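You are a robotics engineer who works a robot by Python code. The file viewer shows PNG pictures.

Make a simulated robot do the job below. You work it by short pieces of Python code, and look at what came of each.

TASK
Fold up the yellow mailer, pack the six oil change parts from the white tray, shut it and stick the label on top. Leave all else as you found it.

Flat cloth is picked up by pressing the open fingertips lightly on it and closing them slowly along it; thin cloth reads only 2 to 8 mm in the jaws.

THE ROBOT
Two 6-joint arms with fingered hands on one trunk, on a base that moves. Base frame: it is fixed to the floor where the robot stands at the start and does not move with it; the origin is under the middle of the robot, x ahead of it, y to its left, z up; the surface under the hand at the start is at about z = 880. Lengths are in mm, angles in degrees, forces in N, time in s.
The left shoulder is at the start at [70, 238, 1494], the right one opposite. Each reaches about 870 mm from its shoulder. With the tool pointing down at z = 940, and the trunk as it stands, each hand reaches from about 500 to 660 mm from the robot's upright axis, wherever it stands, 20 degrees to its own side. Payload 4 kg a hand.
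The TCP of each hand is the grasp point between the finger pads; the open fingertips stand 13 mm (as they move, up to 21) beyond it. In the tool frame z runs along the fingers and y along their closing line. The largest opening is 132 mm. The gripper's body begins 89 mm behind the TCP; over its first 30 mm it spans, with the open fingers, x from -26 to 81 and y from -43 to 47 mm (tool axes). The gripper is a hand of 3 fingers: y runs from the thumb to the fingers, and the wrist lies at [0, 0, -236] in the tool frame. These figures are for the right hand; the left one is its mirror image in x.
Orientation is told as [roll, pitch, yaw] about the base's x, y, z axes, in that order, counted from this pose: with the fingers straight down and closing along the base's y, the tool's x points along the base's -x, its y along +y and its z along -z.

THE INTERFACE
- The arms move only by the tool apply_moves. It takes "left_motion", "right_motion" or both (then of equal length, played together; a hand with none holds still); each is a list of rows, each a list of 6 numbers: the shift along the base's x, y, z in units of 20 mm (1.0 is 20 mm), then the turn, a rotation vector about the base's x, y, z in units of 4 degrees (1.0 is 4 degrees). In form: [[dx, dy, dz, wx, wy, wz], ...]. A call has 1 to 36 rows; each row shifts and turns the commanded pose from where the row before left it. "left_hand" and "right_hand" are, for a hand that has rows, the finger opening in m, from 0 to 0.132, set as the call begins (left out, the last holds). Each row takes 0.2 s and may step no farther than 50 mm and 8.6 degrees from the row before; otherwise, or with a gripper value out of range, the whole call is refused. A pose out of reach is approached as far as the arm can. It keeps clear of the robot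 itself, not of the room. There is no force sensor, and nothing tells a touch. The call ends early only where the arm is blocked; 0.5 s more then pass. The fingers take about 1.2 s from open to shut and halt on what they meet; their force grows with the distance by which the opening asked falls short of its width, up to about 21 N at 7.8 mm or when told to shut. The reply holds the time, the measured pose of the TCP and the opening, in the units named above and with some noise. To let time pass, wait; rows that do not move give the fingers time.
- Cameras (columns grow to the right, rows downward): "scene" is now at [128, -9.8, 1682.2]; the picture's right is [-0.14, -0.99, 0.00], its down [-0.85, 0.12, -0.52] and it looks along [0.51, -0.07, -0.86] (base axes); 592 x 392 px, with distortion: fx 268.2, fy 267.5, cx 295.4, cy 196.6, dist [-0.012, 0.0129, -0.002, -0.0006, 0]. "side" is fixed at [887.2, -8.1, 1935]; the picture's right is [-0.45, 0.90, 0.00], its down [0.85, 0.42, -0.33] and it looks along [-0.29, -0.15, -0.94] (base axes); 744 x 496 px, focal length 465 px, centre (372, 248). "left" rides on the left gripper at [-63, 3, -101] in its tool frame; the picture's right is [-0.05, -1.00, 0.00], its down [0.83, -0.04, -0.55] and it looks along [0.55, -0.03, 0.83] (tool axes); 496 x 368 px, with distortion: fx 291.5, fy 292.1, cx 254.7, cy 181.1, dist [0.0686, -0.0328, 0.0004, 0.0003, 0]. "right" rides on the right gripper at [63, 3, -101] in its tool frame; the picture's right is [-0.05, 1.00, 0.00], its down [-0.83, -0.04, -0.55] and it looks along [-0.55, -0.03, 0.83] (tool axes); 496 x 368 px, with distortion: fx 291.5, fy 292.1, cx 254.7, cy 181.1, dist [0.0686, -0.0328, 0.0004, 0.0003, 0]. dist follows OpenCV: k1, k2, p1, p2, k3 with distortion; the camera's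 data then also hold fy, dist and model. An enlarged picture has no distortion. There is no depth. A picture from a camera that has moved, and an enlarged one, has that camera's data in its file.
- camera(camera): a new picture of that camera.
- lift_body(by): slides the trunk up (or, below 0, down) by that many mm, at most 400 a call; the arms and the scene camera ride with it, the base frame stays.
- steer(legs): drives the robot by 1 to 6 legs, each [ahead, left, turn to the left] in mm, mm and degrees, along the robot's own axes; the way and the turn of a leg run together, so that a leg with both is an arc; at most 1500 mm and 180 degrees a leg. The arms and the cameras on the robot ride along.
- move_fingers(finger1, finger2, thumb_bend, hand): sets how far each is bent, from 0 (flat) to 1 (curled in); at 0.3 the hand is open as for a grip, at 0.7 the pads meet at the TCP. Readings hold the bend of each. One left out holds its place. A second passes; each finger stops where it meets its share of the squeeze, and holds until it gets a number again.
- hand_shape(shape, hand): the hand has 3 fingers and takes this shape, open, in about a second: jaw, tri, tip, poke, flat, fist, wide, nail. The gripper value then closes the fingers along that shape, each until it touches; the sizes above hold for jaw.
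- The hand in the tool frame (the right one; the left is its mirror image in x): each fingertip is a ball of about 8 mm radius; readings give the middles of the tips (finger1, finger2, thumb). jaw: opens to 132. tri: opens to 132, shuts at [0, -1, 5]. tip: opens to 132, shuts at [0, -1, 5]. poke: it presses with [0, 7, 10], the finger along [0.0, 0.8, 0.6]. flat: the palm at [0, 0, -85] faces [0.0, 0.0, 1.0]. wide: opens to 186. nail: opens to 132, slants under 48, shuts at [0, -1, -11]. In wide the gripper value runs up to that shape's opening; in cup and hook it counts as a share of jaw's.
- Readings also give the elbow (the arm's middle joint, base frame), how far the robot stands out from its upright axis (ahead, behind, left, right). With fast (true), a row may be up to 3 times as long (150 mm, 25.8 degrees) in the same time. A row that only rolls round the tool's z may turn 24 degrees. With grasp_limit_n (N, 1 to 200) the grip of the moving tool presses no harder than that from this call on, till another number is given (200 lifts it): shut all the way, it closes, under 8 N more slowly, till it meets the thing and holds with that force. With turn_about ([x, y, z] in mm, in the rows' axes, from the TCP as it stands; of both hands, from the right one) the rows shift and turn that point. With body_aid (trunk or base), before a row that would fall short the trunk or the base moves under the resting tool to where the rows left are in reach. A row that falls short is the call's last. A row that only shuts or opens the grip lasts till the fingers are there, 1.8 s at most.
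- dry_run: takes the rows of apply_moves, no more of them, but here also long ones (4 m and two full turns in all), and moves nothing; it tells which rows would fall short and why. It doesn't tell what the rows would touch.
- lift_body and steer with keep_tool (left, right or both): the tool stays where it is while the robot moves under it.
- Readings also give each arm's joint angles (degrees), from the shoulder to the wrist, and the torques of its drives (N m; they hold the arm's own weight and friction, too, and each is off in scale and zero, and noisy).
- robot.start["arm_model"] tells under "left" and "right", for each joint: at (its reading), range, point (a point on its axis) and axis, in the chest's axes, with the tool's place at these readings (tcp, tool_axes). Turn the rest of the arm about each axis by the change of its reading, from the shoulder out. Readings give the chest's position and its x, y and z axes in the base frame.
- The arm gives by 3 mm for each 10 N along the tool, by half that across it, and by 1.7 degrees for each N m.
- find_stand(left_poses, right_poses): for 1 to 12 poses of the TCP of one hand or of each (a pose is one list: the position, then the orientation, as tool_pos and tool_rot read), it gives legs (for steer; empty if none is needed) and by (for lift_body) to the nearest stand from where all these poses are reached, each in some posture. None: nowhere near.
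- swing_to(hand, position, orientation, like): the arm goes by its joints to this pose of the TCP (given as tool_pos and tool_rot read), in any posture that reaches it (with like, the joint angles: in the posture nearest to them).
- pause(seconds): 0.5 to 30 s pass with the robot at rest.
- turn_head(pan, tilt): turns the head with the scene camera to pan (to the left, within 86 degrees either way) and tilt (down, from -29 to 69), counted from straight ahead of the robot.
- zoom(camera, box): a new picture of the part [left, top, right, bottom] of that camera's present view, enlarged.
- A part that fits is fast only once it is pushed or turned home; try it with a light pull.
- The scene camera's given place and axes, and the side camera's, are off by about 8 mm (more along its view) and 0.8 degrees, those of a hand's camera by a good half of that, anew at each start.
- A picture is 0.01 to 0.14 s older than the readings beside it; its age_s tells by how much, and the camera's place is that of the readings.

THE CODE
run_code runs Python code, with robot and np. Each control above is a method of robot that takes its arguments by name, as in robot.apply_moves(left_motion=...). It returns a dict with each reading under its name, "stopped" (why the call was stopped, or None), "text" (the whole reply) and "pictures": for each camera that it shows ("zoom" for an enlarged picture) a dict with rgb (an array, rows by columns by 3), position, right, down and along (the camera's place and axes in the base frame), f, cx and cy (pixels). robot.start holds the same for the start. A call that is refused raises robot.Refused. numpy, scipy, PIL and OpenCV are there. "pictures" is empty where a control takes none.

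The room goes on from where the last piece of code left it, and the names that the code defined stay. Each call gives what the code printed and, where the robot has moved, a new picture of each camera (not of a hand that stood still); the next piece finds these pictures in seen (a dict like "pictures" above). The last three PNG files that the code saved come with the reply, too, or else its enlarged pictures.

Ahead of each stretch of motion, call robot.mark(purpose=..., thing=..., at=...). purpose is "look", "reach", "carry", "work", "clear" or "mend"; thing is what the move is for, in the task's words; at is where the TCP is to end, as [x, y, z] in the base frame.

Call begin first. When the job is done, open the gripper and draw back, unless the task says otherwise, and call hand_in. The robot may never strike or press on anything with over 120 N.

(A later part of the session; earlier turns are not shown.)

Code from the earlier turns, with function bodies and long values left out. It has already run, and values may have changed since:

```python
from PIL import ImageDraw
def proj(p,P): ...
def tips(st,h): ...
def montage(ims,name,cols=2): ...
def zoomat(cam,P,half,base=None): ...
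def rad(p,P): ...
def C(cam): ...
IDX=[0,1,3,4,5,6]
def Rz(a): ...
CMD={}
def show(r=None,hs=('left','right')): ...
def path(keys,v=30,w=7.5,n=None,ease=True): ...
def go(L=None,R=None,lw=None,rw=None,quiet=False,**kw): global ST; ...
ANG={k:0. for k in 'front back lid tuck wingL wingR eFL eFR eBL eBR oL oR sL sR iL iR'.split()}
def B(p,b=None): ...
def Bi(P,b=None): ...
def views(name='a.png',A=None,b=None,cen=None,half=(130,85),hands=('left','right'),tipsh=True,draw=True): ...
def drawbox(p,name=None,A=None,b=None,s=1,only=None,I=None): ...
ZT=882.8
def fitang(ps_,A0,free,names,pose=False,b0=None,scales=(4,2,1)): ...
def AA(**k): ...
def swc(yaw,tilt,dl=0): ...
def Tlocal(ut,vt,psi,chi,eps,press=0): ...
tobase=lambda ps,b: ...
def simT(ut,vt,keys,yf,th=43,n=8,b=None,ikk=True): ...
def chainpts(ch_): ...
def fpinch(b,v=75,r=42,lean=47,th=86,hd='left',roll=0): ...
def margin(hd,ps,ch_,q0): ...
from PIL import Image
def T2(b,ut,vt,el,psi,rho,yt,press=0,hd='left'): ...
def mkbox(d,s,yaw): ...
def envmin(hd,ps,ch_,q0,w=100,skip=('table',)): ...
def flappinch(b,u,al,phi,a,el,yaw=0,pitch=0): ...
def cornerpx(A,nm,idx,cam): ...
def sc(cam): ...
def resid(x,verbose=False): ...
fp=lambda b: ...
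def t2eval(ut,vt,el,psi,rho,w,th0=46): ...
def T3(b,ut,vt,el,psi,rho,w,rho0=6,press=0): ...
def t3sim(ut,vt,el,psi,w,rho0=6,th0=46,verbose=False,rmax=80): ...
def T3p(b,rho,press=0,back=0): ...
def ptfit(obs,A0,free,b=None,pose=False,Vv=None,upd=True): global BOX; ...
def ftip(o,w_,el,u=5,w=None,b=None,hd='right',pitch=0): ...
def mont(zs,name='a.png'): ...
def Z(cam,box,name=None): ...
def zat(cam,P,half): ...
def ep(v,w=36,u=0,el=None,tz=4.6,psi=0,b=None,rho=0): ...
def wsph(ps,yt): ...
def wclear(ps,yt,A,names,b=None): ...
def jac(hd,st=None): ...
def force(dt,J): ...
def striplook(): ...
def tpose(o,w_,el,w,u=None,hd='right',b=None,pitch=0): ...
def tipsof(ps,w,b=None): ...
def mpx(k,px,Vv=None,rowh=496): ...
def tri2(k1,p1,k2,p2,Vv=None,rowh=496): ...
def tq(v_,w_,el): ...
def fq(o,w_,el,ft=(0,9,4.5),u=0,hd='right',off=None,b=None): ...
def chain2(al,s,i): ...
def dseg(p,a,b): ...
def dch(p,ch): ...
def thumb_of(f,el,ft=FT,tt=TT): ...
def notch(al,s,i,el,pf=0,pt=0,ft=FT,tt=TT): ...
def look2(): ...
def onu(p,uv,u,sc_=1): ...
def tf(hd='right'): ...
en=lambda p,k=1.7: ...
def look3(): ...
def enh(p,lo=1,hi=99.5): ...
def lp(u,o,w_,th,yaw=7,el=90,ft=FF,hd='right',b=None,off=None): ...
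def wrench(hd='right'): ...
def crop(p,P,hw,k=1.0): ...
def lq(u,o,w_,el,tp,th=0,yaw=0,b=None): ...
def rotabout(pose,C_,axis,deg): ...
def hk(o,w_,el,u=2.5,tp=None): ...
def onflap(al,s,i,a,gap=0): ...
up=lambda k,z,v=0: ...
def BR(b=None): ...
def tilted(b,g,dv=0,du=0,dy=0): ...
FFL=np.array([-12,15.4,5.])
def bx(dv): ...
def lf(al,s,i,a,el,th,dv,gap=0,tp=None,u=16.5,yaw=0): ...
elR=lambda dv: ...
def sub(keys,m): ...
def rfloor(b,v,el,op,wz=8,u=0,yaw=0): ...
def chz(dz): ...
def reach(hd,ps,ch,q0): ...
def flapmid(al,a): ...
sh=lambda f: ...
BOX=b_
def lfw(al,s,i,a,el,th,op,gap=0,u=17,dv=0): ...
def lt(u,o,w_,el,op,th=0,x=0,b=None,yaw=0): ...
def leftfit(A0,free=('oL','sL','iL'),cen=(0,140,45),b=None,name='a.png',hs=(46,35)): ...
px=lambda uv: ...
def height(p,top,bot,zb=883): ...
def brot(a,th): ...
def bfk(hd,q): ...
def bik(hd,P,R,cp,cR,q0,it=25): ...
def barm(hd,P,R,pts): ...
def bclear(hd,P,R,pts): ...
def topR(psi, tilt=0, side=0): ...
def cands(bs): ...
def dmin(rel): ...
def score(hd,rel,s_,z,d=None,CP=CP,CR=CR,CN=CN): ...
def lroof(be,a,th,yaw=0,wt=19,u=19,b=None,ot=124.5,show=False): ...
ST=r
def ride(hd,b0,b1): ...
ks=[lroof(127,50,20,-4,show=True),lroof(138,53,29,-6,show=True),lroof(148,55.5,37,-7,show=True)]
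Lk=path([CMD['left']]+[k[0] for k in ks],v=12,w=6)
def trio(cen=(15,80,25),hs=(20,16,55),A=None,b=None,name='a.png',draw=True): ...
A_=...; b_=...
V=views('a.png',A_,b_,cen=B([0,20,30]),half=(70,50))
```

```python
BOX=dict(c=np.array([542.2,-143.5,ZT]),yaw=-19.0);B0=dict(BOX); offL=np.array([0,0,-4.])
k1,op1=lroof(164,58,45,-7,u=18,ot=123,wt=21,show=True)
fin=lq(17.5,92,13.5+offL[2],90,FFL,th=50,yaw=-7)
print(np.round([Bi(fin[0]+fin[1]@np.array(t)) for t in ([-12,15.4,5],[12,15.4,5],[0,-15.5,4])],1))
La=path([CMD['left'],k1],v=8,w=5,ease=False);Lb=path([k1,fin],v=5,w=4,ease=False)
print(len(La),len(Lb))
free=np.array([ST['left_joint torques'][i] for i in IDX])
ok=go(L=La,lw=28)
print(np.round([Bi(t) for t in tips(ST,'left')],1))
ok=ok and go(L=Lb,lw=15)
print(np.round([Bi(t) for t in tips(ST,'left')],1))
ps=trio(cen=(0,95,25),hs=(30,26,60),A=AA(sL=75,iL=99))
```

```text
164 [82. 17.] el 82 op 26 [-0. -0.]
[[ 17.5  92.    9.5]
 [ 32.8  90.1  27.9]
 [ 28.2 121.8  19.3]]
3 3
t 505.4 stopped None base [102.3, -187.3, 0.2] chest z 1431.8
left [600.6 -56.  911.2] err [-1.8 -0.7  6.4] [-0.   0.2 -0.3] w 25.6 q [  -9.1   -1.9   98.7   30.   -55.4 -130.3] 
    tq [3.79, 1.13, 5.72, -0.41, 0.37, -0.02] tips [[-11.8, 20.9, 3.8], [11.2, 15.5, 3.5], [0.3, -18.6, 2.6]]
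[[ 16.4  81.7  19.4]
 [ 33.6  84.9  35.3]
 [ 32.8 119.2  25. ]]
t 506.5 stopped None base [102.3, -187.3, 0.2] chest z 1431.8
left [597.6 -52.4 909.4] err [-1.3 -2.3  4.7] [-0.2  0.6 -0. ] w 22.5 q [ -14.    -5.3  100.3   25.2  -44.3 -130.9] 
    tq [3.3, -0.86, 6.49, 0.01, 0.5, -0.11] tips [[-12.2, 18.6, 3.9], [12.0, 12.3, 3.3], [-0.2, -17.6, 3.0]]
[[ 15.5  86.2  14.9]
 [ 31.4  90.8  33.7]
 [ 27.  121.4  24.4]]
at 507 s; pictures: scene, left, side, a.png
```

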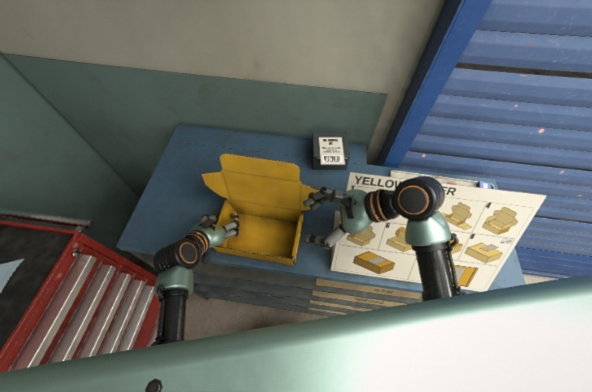

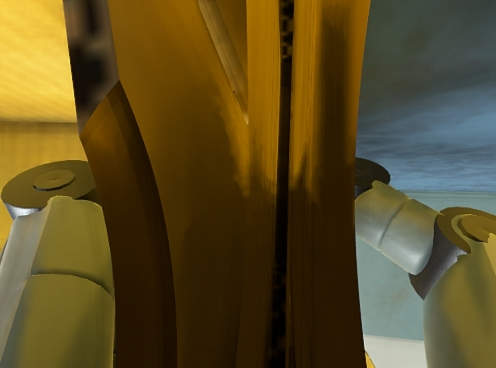

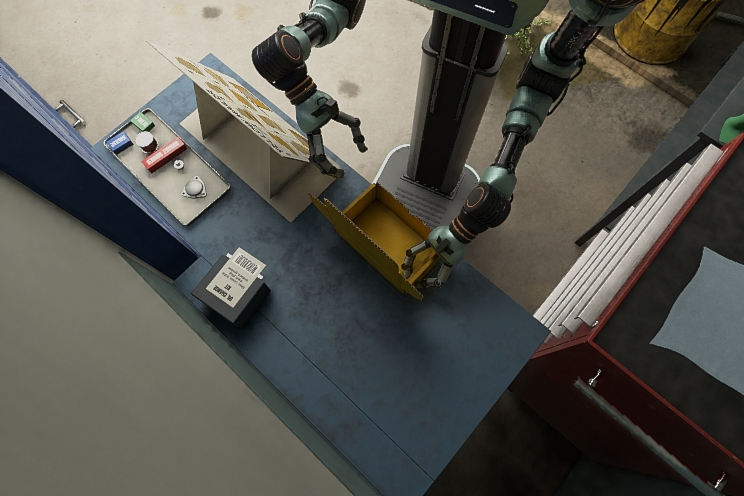

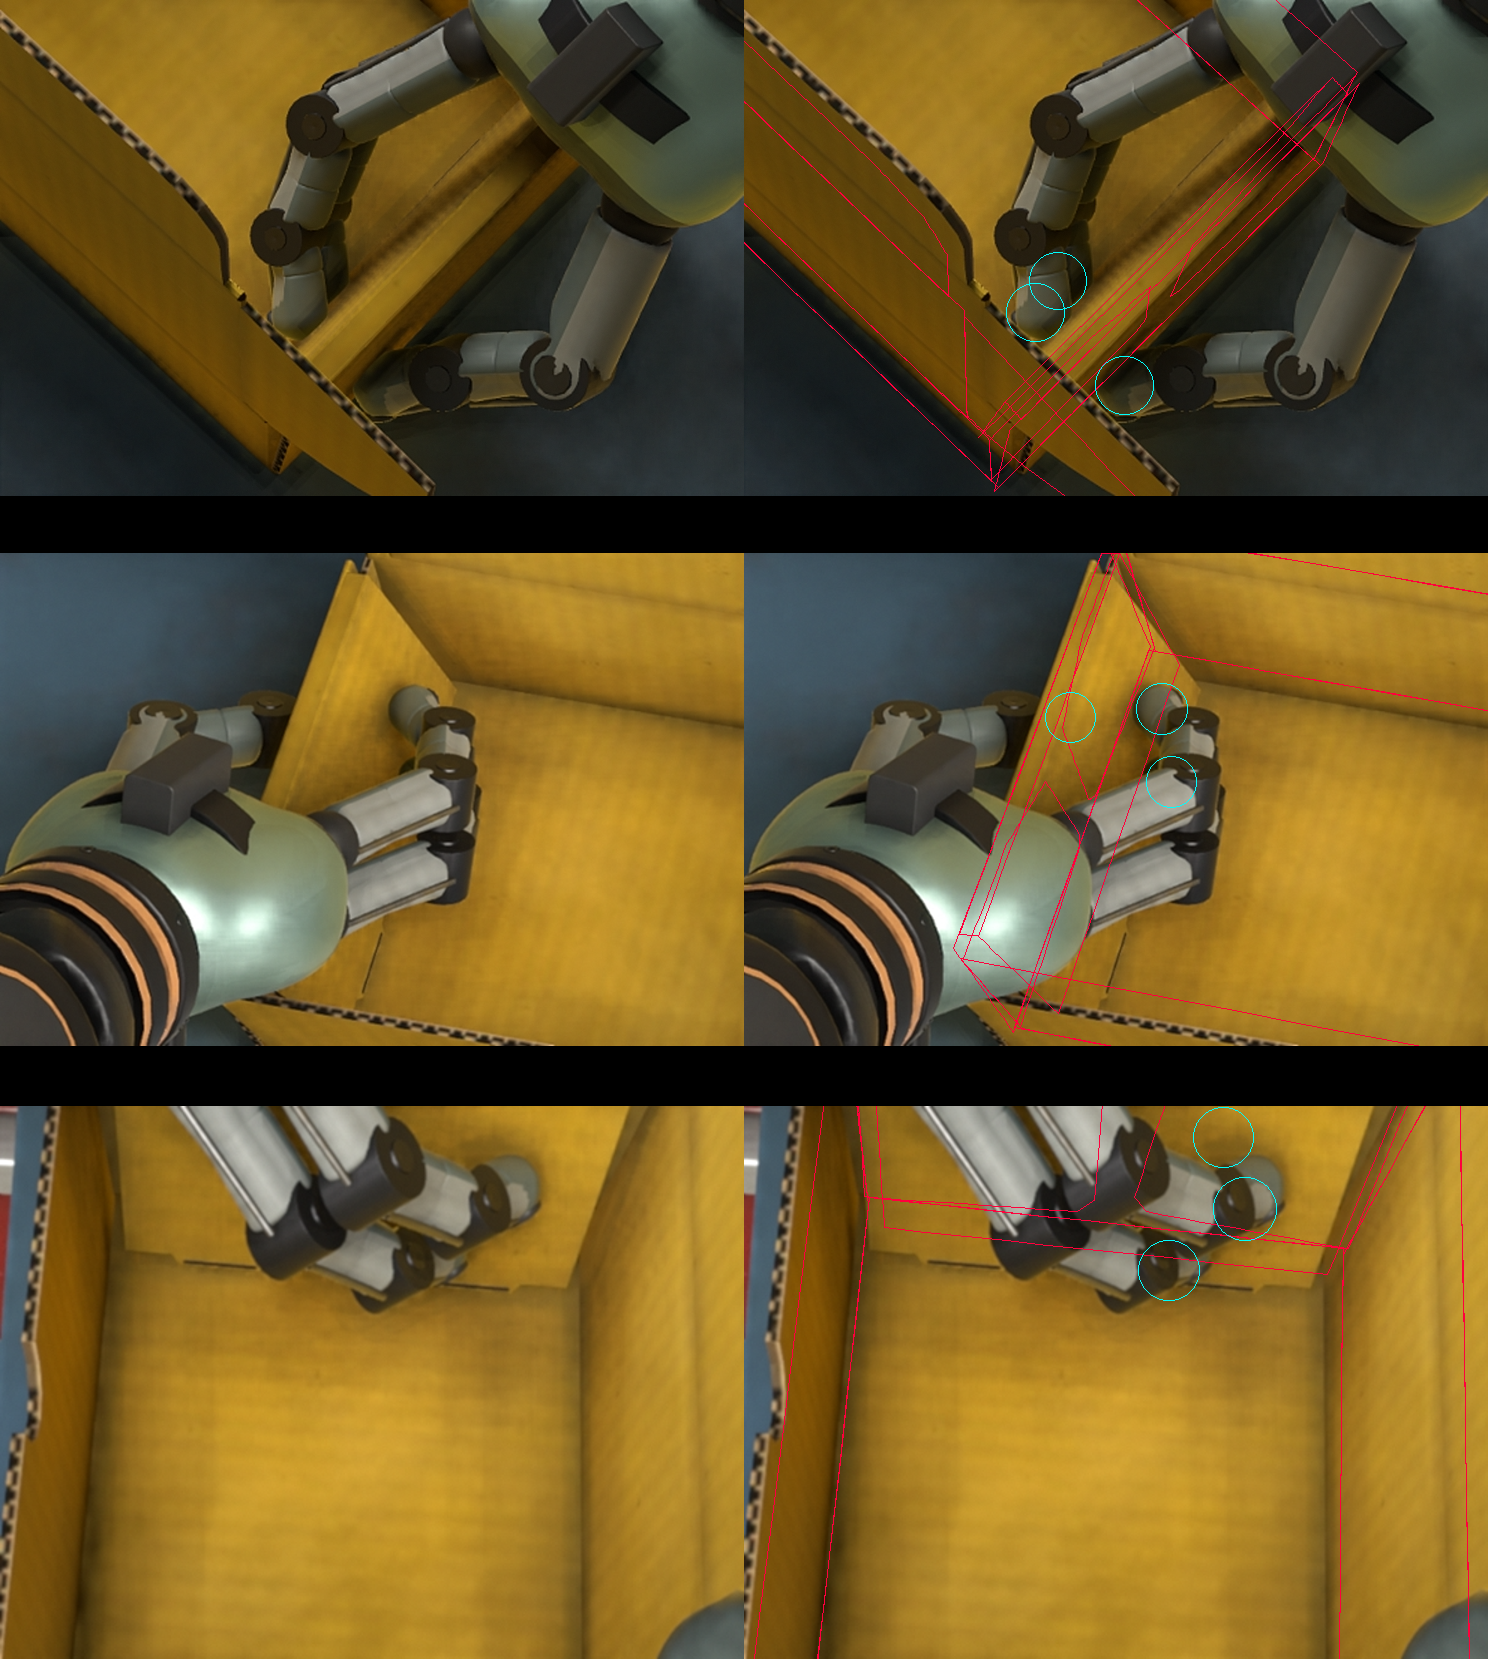

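```python
ANG.update(sL=72,iL=96)
V=views('a.png',ANG,BOX,draw=False,hands=())
for nm in (['front','oR','back'],['lid','tuck','wingR','wingL'],['lid','tuck','wingR','wingL','front','oR']):
    A_,b_=fitang([V['side'],V['scene']],ANG,[],nm,pose=True,b0=BOX,scales=(4,2,1))
print(np.round([Bi(t,b_) for t in tips(ST,'left')],1))
V=views('a.png',A_,b_,cen=B([0,20,30]),half=(70,50))
r=robot.camera(camera='left'); print(r.get('left_width'), r.get('left_fingertips'))
```

```text
{} [ 519.8 -139.9  -18.1] inliers 0.43
{} [ 538.5 -142.4  -17.7] inliers 0.56
{} [ 537.9 -142.6  -17.7] inliers 0.43
[[ 21.9  86.3  14.9]
 [ 37.9  90.4  33.7]
 [ 34.2 121.1  24.4]]
None None
at 507 s; pictures: a.png
```

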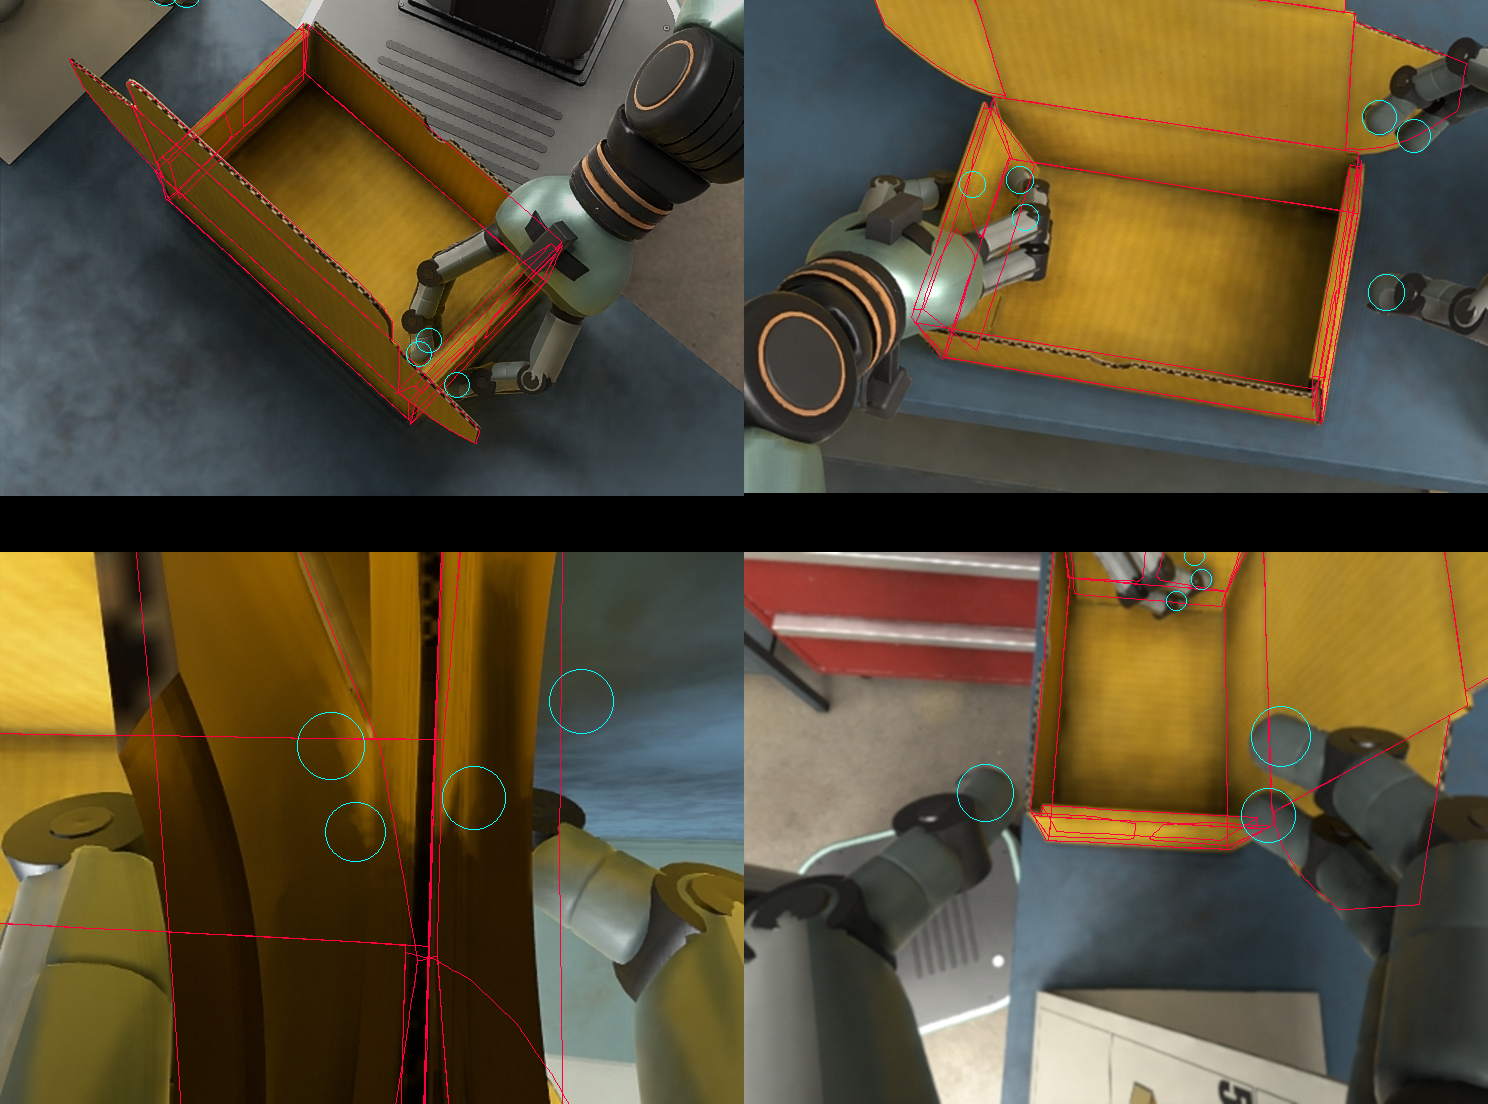

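```python
BOX=b_;B0=dict(BOX)
ST=robot.pause(seconds=1.0); show(hs=['left']); print(ST['left_bend'])
print(np.round([Bi(t) for t in tips(ST,'left')],1))
print('cmd front tip',Bi(CMD['left'][0]+CMD['left'][1]@np.array(FFL)).round(1))
ps=trio(cen=(-10,95,10),hs=(26,22,50),A=AA(sL=72,iL=96))
```

```text
t 507.9 stopped None base [102.3, -187.3, 0.2] chest z 1431.8
left [597.5 -52.  909.4] err [-1.4 -1.9  4.7] [-0.2  0.5 -0.2] w 22.0 q [ -14.1   -5.2  100.3   25.3  -44.2 -131. ] 
    tq [3.12, -0.26, 5.77, 0.05, 0.3, -0.08] tips [[-12.2, 18.6, 3.9], [12.0, 12.3, 3.3], [-0.2, -17.6, 3.0]]
[0.64, 0.68, 0.64]
[[ 21.6  86.7  14.9]
 [ 37.7  90.8  33.7]
 [ 34.  121.5  24.4]]
cmd front tip [24.  92.   9.5]
at 508 s; pictures: scene, side, a.png
```

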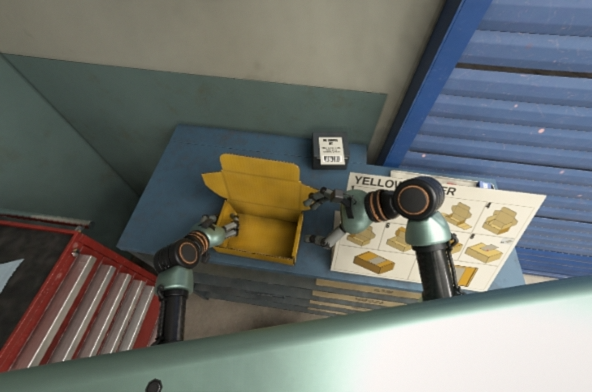

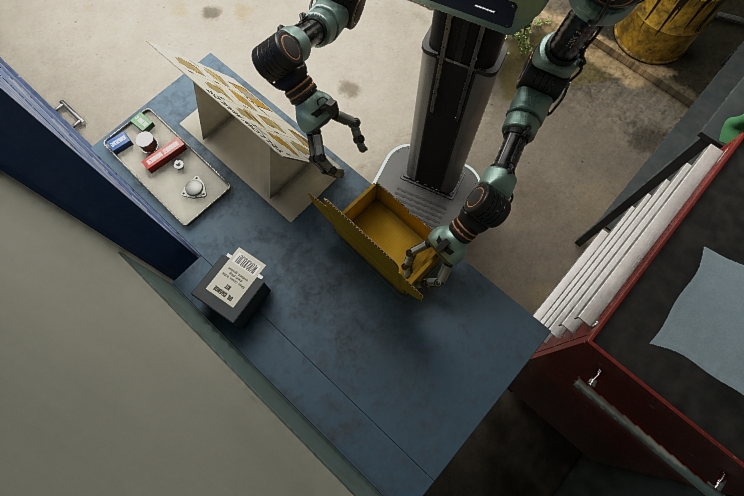

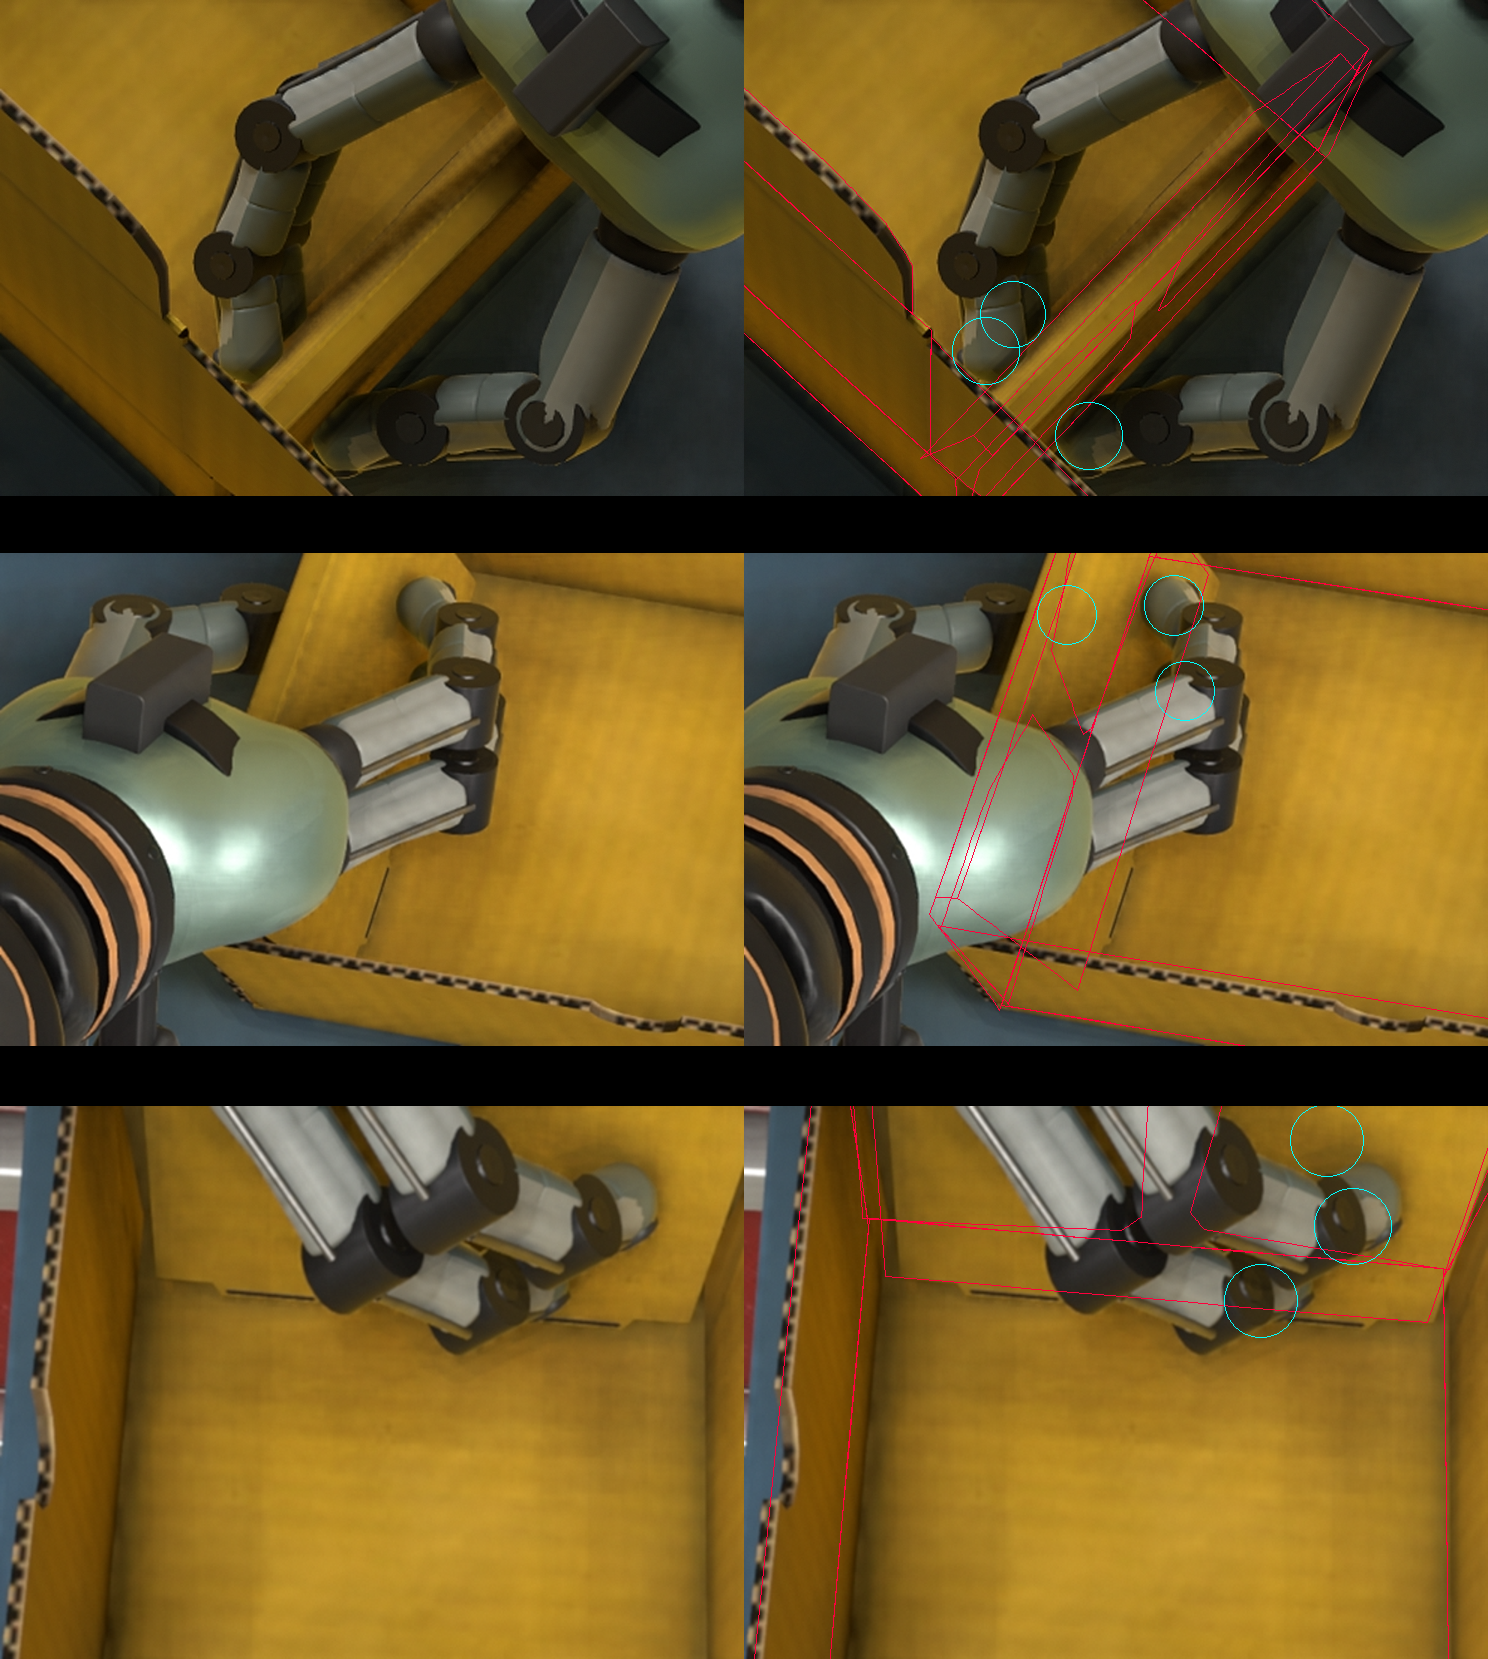

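```python
ims=[]
for cam,P,hf in (('scene',[62,108,62],7),('scene',[-35,92,2],9),('right',[50,95,10],22),('right',[-50,95,10],22)):
    p=zat(cam,B(P),hf) if cam!='right' else zoomat(cam,B(P),hf,C(cam))
    s=744/p['rgb'].shape[1]
    ims+=[Image.fromarray(p['rgb']).resize((744,int(p['rgb'].shape[0]*s)),Image.BICUBIC),drawbox(p,None,AA(oL=88,sL=85,iL=81),BOX,s)]
montage(ims[:4],'a.png');montage(ims[4:],'b.png')
p=C('left');a=np.clip((p['rgb']/255.)**.6*300,0,255).astype(np.uint8)[::-1,::-1]
Image.fromarray(a).resize((1240,920),Image.BICUBIC).save('c.png'); print(Bi(p['position']))
```

```text
[-77.6 111.1  43.9]
at 508 s; pictures: a.png, b.png, c.png
```

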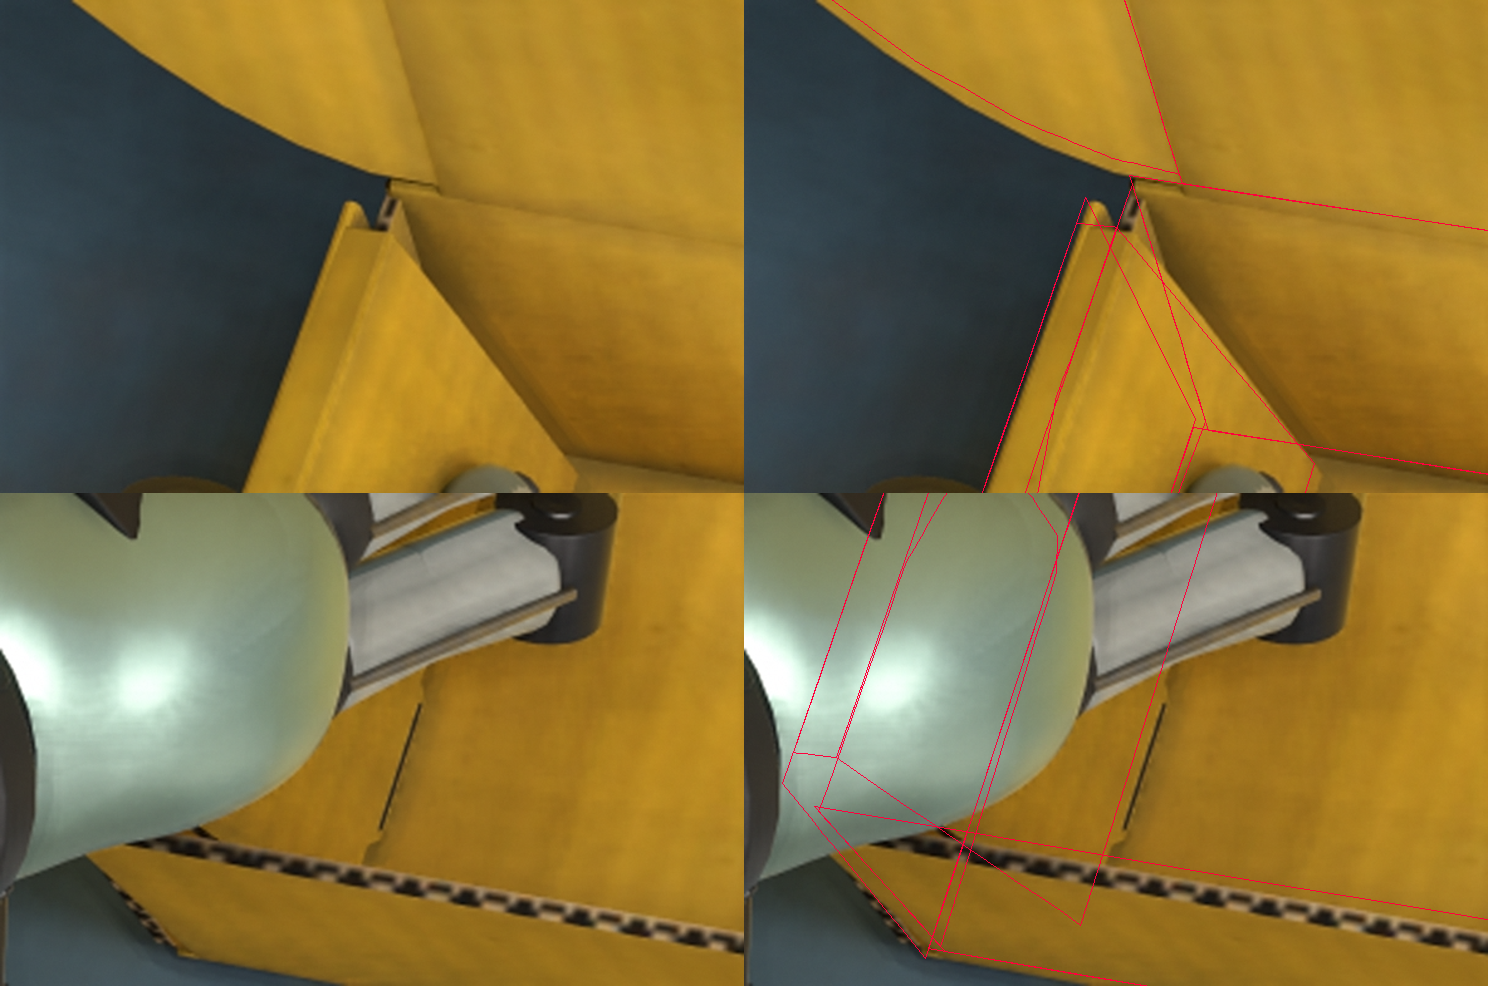

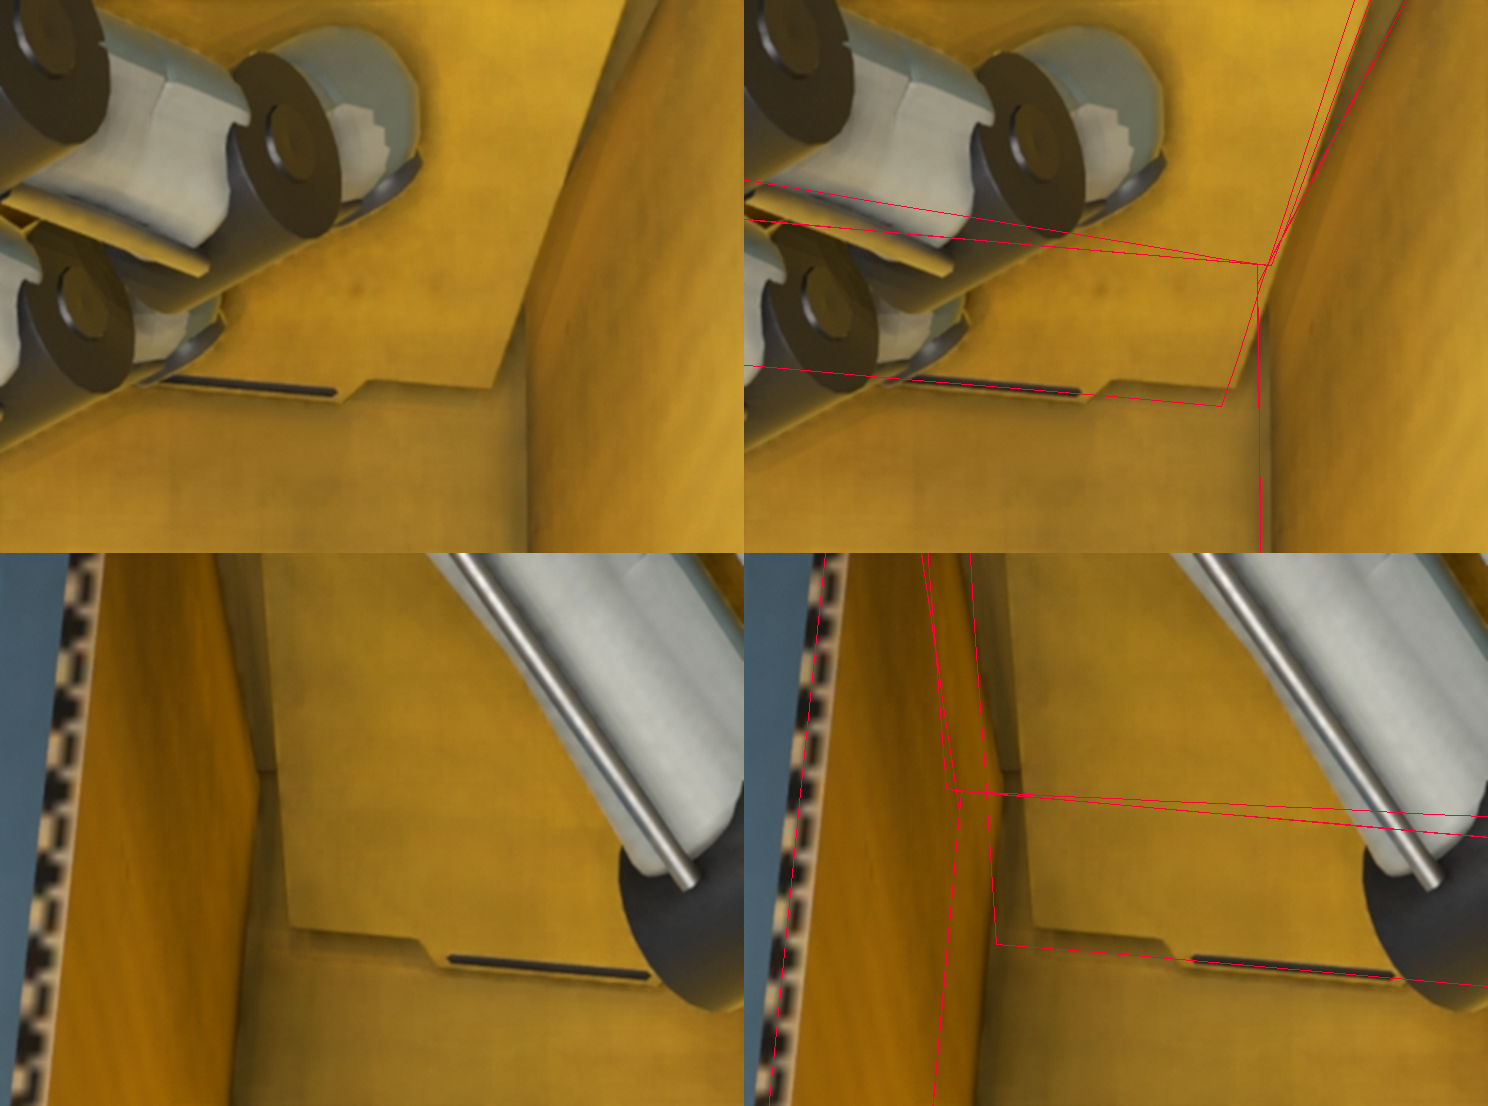

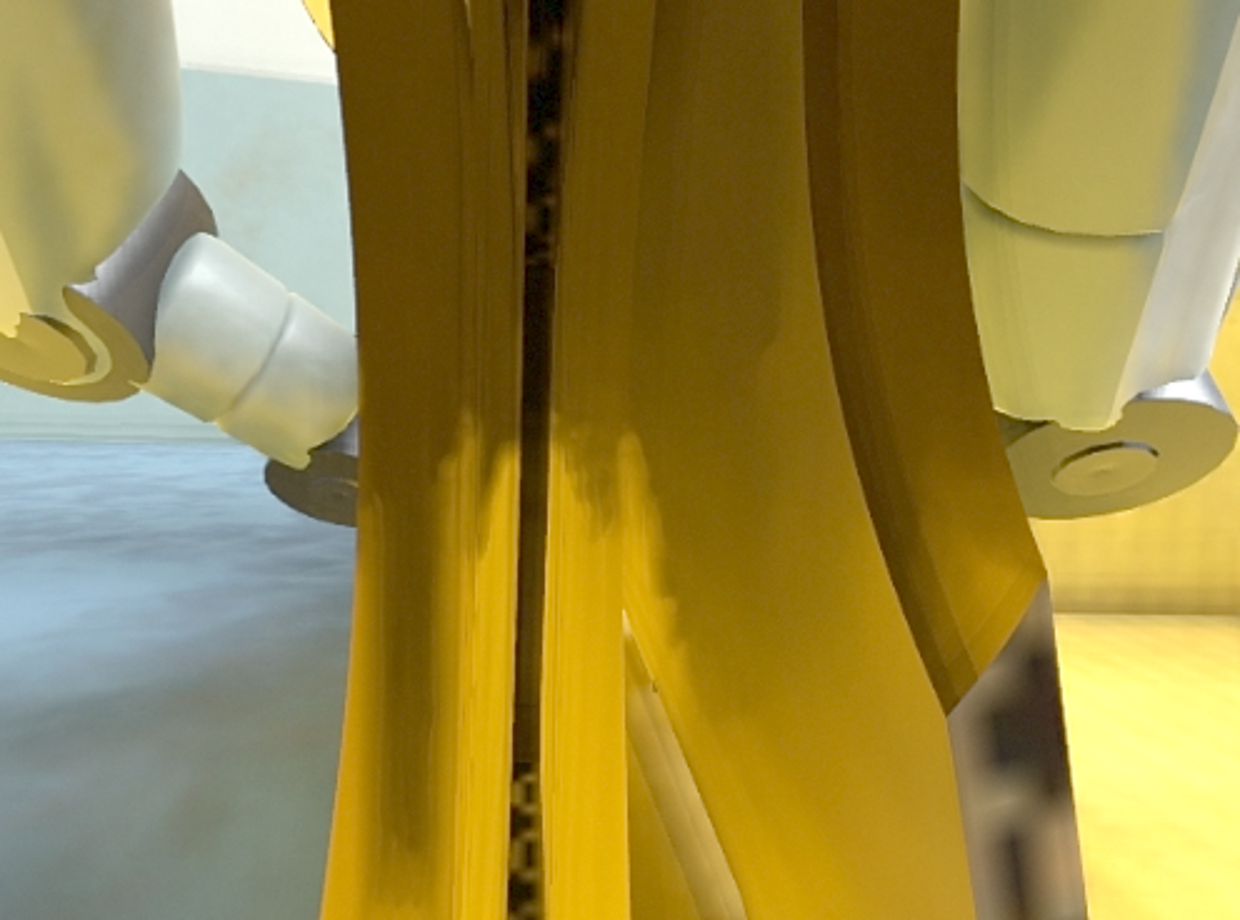

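```python
ANG.update(oL=88,sL=85,iL=81)
Ft=CMD['left'][0]+CMD['left'][1]@np.array([-12,18,4.])
k=rotabout(CMD['left'],Ft,BR()[:,1],6)
k=rotabout(k,k[0],BR()[:,0],-2)
print(Bi(CMD['left'][0]-236*CMD['left'][1][:,2]).round(),Bi(k[0]-236*k[1][:,2]).round())
ok=go(L=sub([CMD['left'],k],[2])+[k]*3,lw=11)
print(np.round([Bi(t) for t in tips(ST,'left')],1))
ps=trio(cen=(-10,95,10),hs=(26,22,50),A=AA(oL=90,sL=78,iL=97))
```

```text
[-149.  133.  174.] [-131.  139.  190.]
t 508.9 stopped None base [102.3, -187.2, 0.2] chest z 1430.5
left [599.7 -50.5 910. ] err [-0.4 -0.1  6.1] [-0.   0.3 -0.2] w 20.2 q [ -11.1   -5.   100.6   21.5  -52.6 -125.3] 
    tq [3.27, -0.86, 4.49, -0.06, 0.01, 0.06] tips [[-12.4, 16.6, 4.8], [12.1, 12.2, 1.3], [0.1, -16.1, 2.8]]
[[ 22.9  90.3  16. ]
 [ 38.7  93.4  35.3]
 [ 35.3 122.   24.4]]
at 509 s; pictures: scene, left, side, a.png
```

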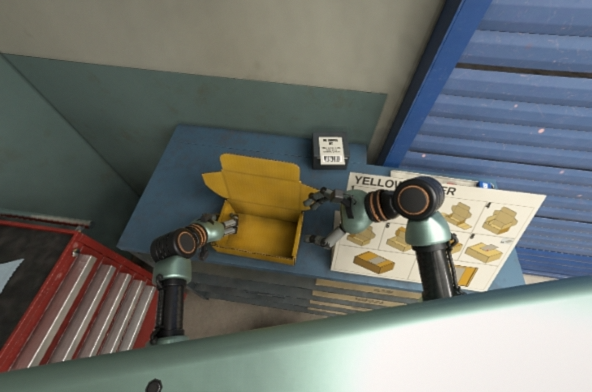

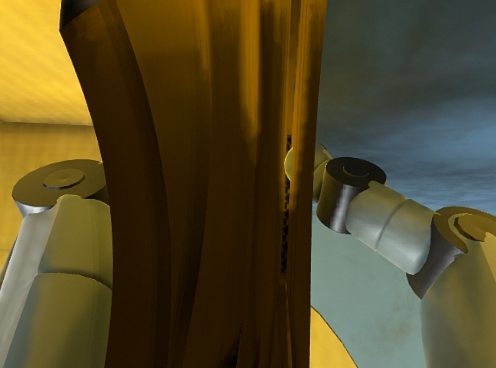

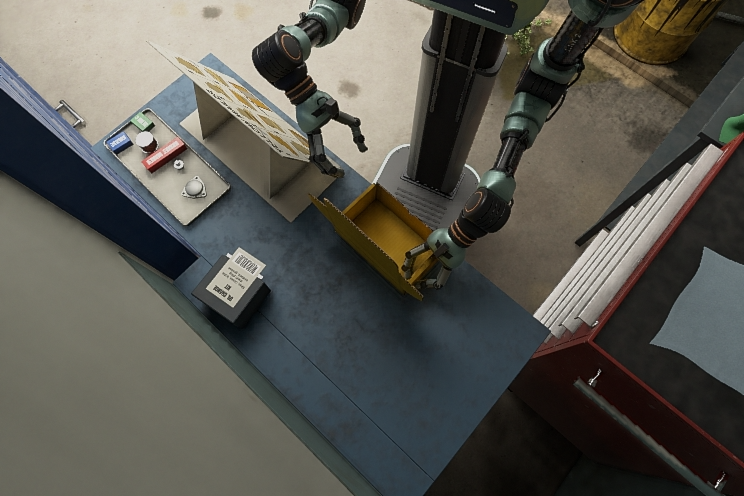

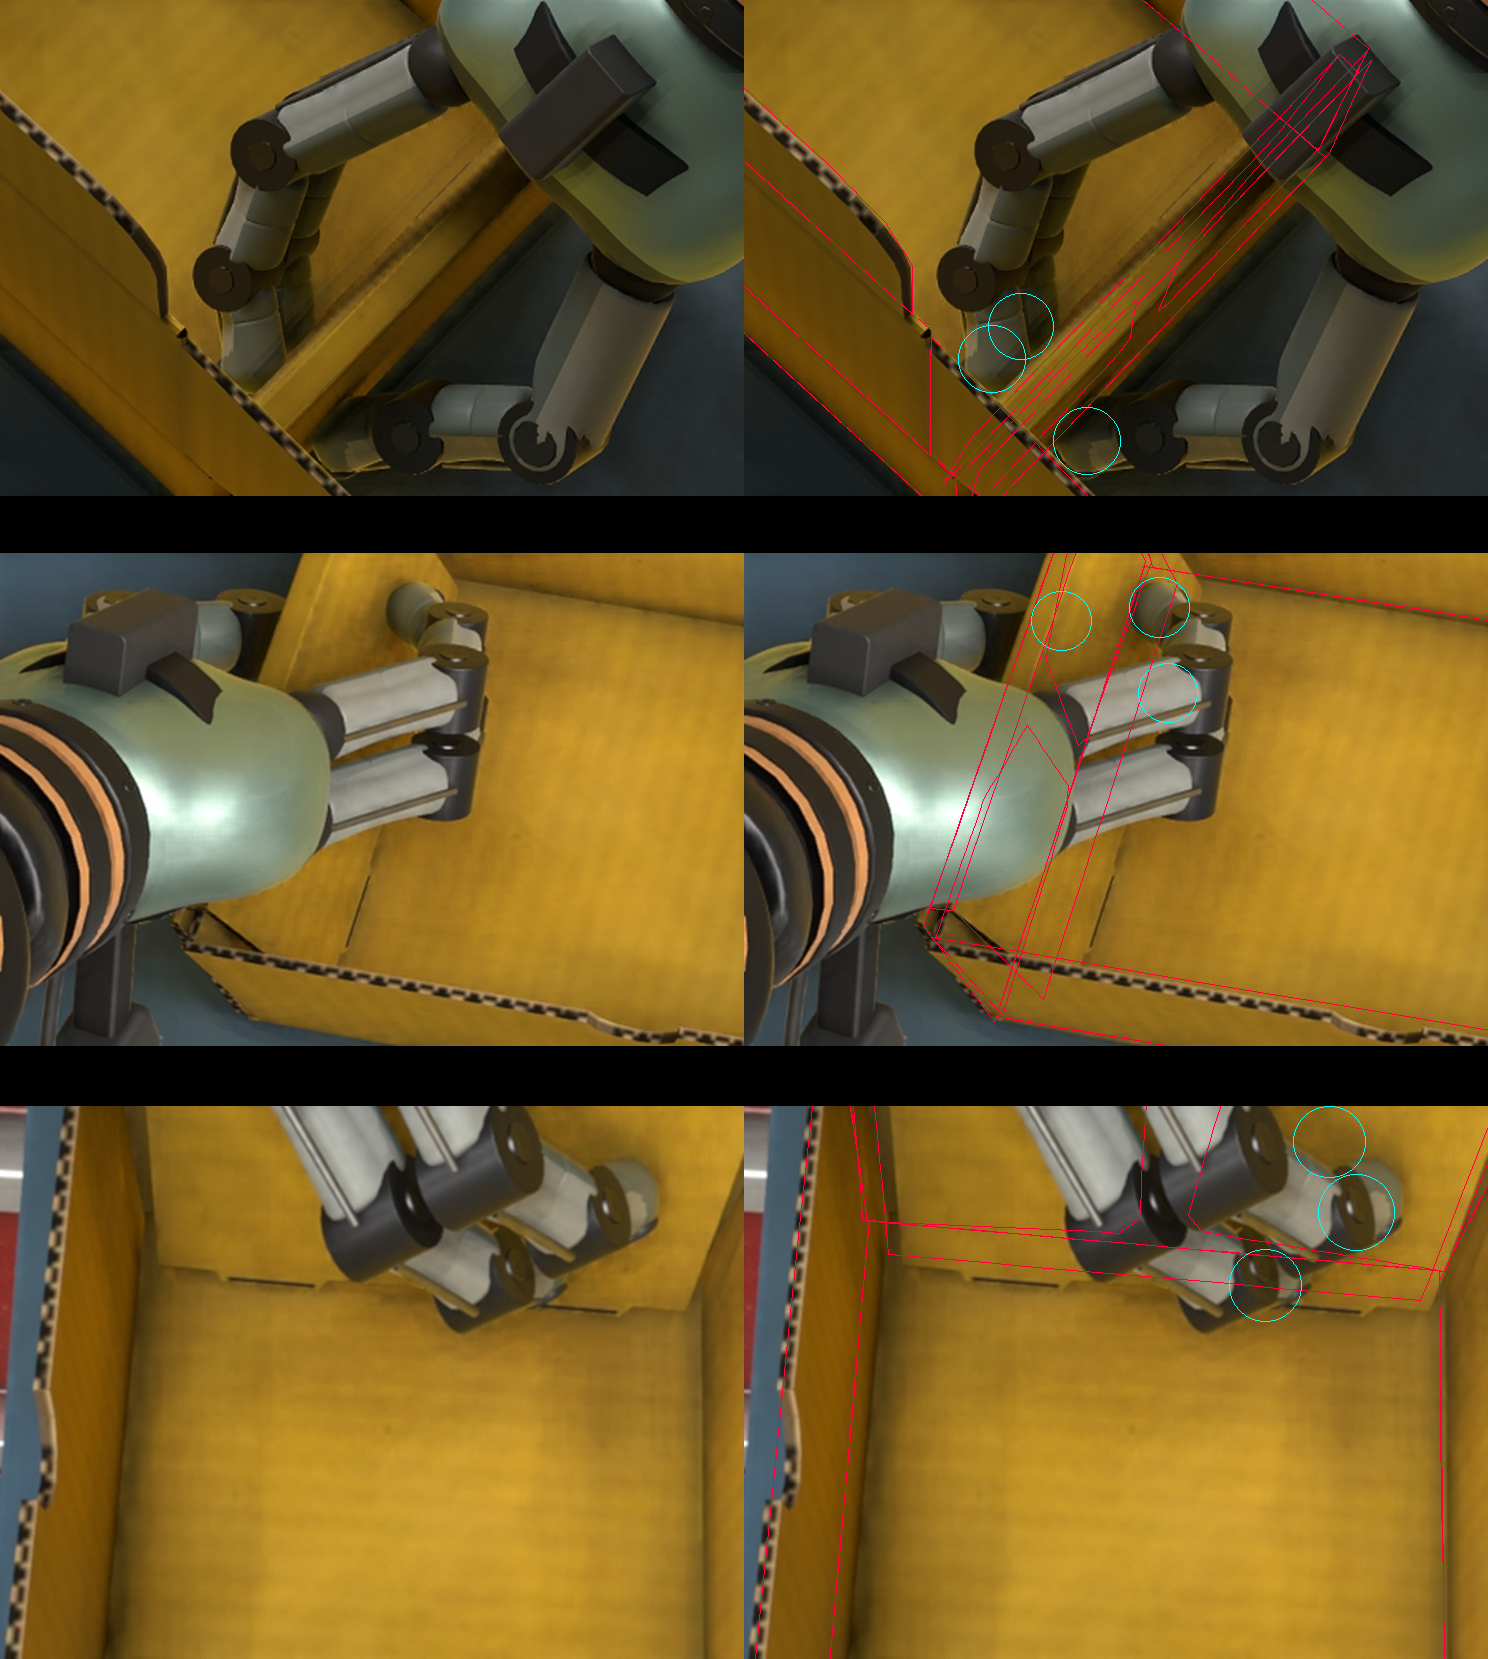

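```python
ok=go(L=[CMD['left']]*4,lw=13,grasp_limit_n=200)
print(np.round([Bi(t) for t in tips(ST,'left')],1)); print(ST['text'][-600:])
ps=trio(cen=(-10,95,10),hs=(26,22,50),A=AA(oL=90,sL=78,iL=97))
```

```text
t 510.2 stopped None base [102.3, -187.2, 0.2] chest z 1430.5
left [599.9 -50.4 909.9] err [-0.2  0.   6. ] [ 0.1  0.4 -0.1] w 19.8 q [ -11.1   -5.   100.6   21.4  -52.5 -125.3] 
    tq [2.68, -1.07, 4.57, 0.08, -0.07, 0.0] tips [[-12.4, 16.6, 4.8], [12.1, 12.2, 1.3], [-0.1, -15.2, 3.0]]
[[ 23.   90.5  15.9]
 [ 38.9  93.6  35.2]
 [ 35.3 121.3  24.1]]
 [0.51, 0.51, 0.5]
right_fingertips: [[11.9, 40.6, 5.6], [-12.2, 40.0, 4.4], [0.6, -40.9, 3.9]]
right_joint angles: [-13.4, 7.0, 0.0, 133.4, 50.4, -93.7, 29.4]
right_joint torques: [4.53, 0.62, -0.01, 6.54, 0.47, 0.45, -0.06]
right_elbow: [129.5, -463.5, 1114.1]
left joints allow a turn about the tool's z of: [40.0, -290.0]
trunk travel left (down, up): [-877.0, 63.0]
robot x, y, heading: [102.3, -187.2, 0.2]
stands out: [521.0, 249.0, 297.0, 330.0]
chest position: [103.8, -185.4, 1430.5]
chest axes: [[1.0, 0.0058, -0.0006], [-0.0058, 1.0, 0.0], [0.0006, 0.0, 1.0]]
head pan, tilt: [-7.8, 58.6]
at 510 s; pictures: scene, side, a.png
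```

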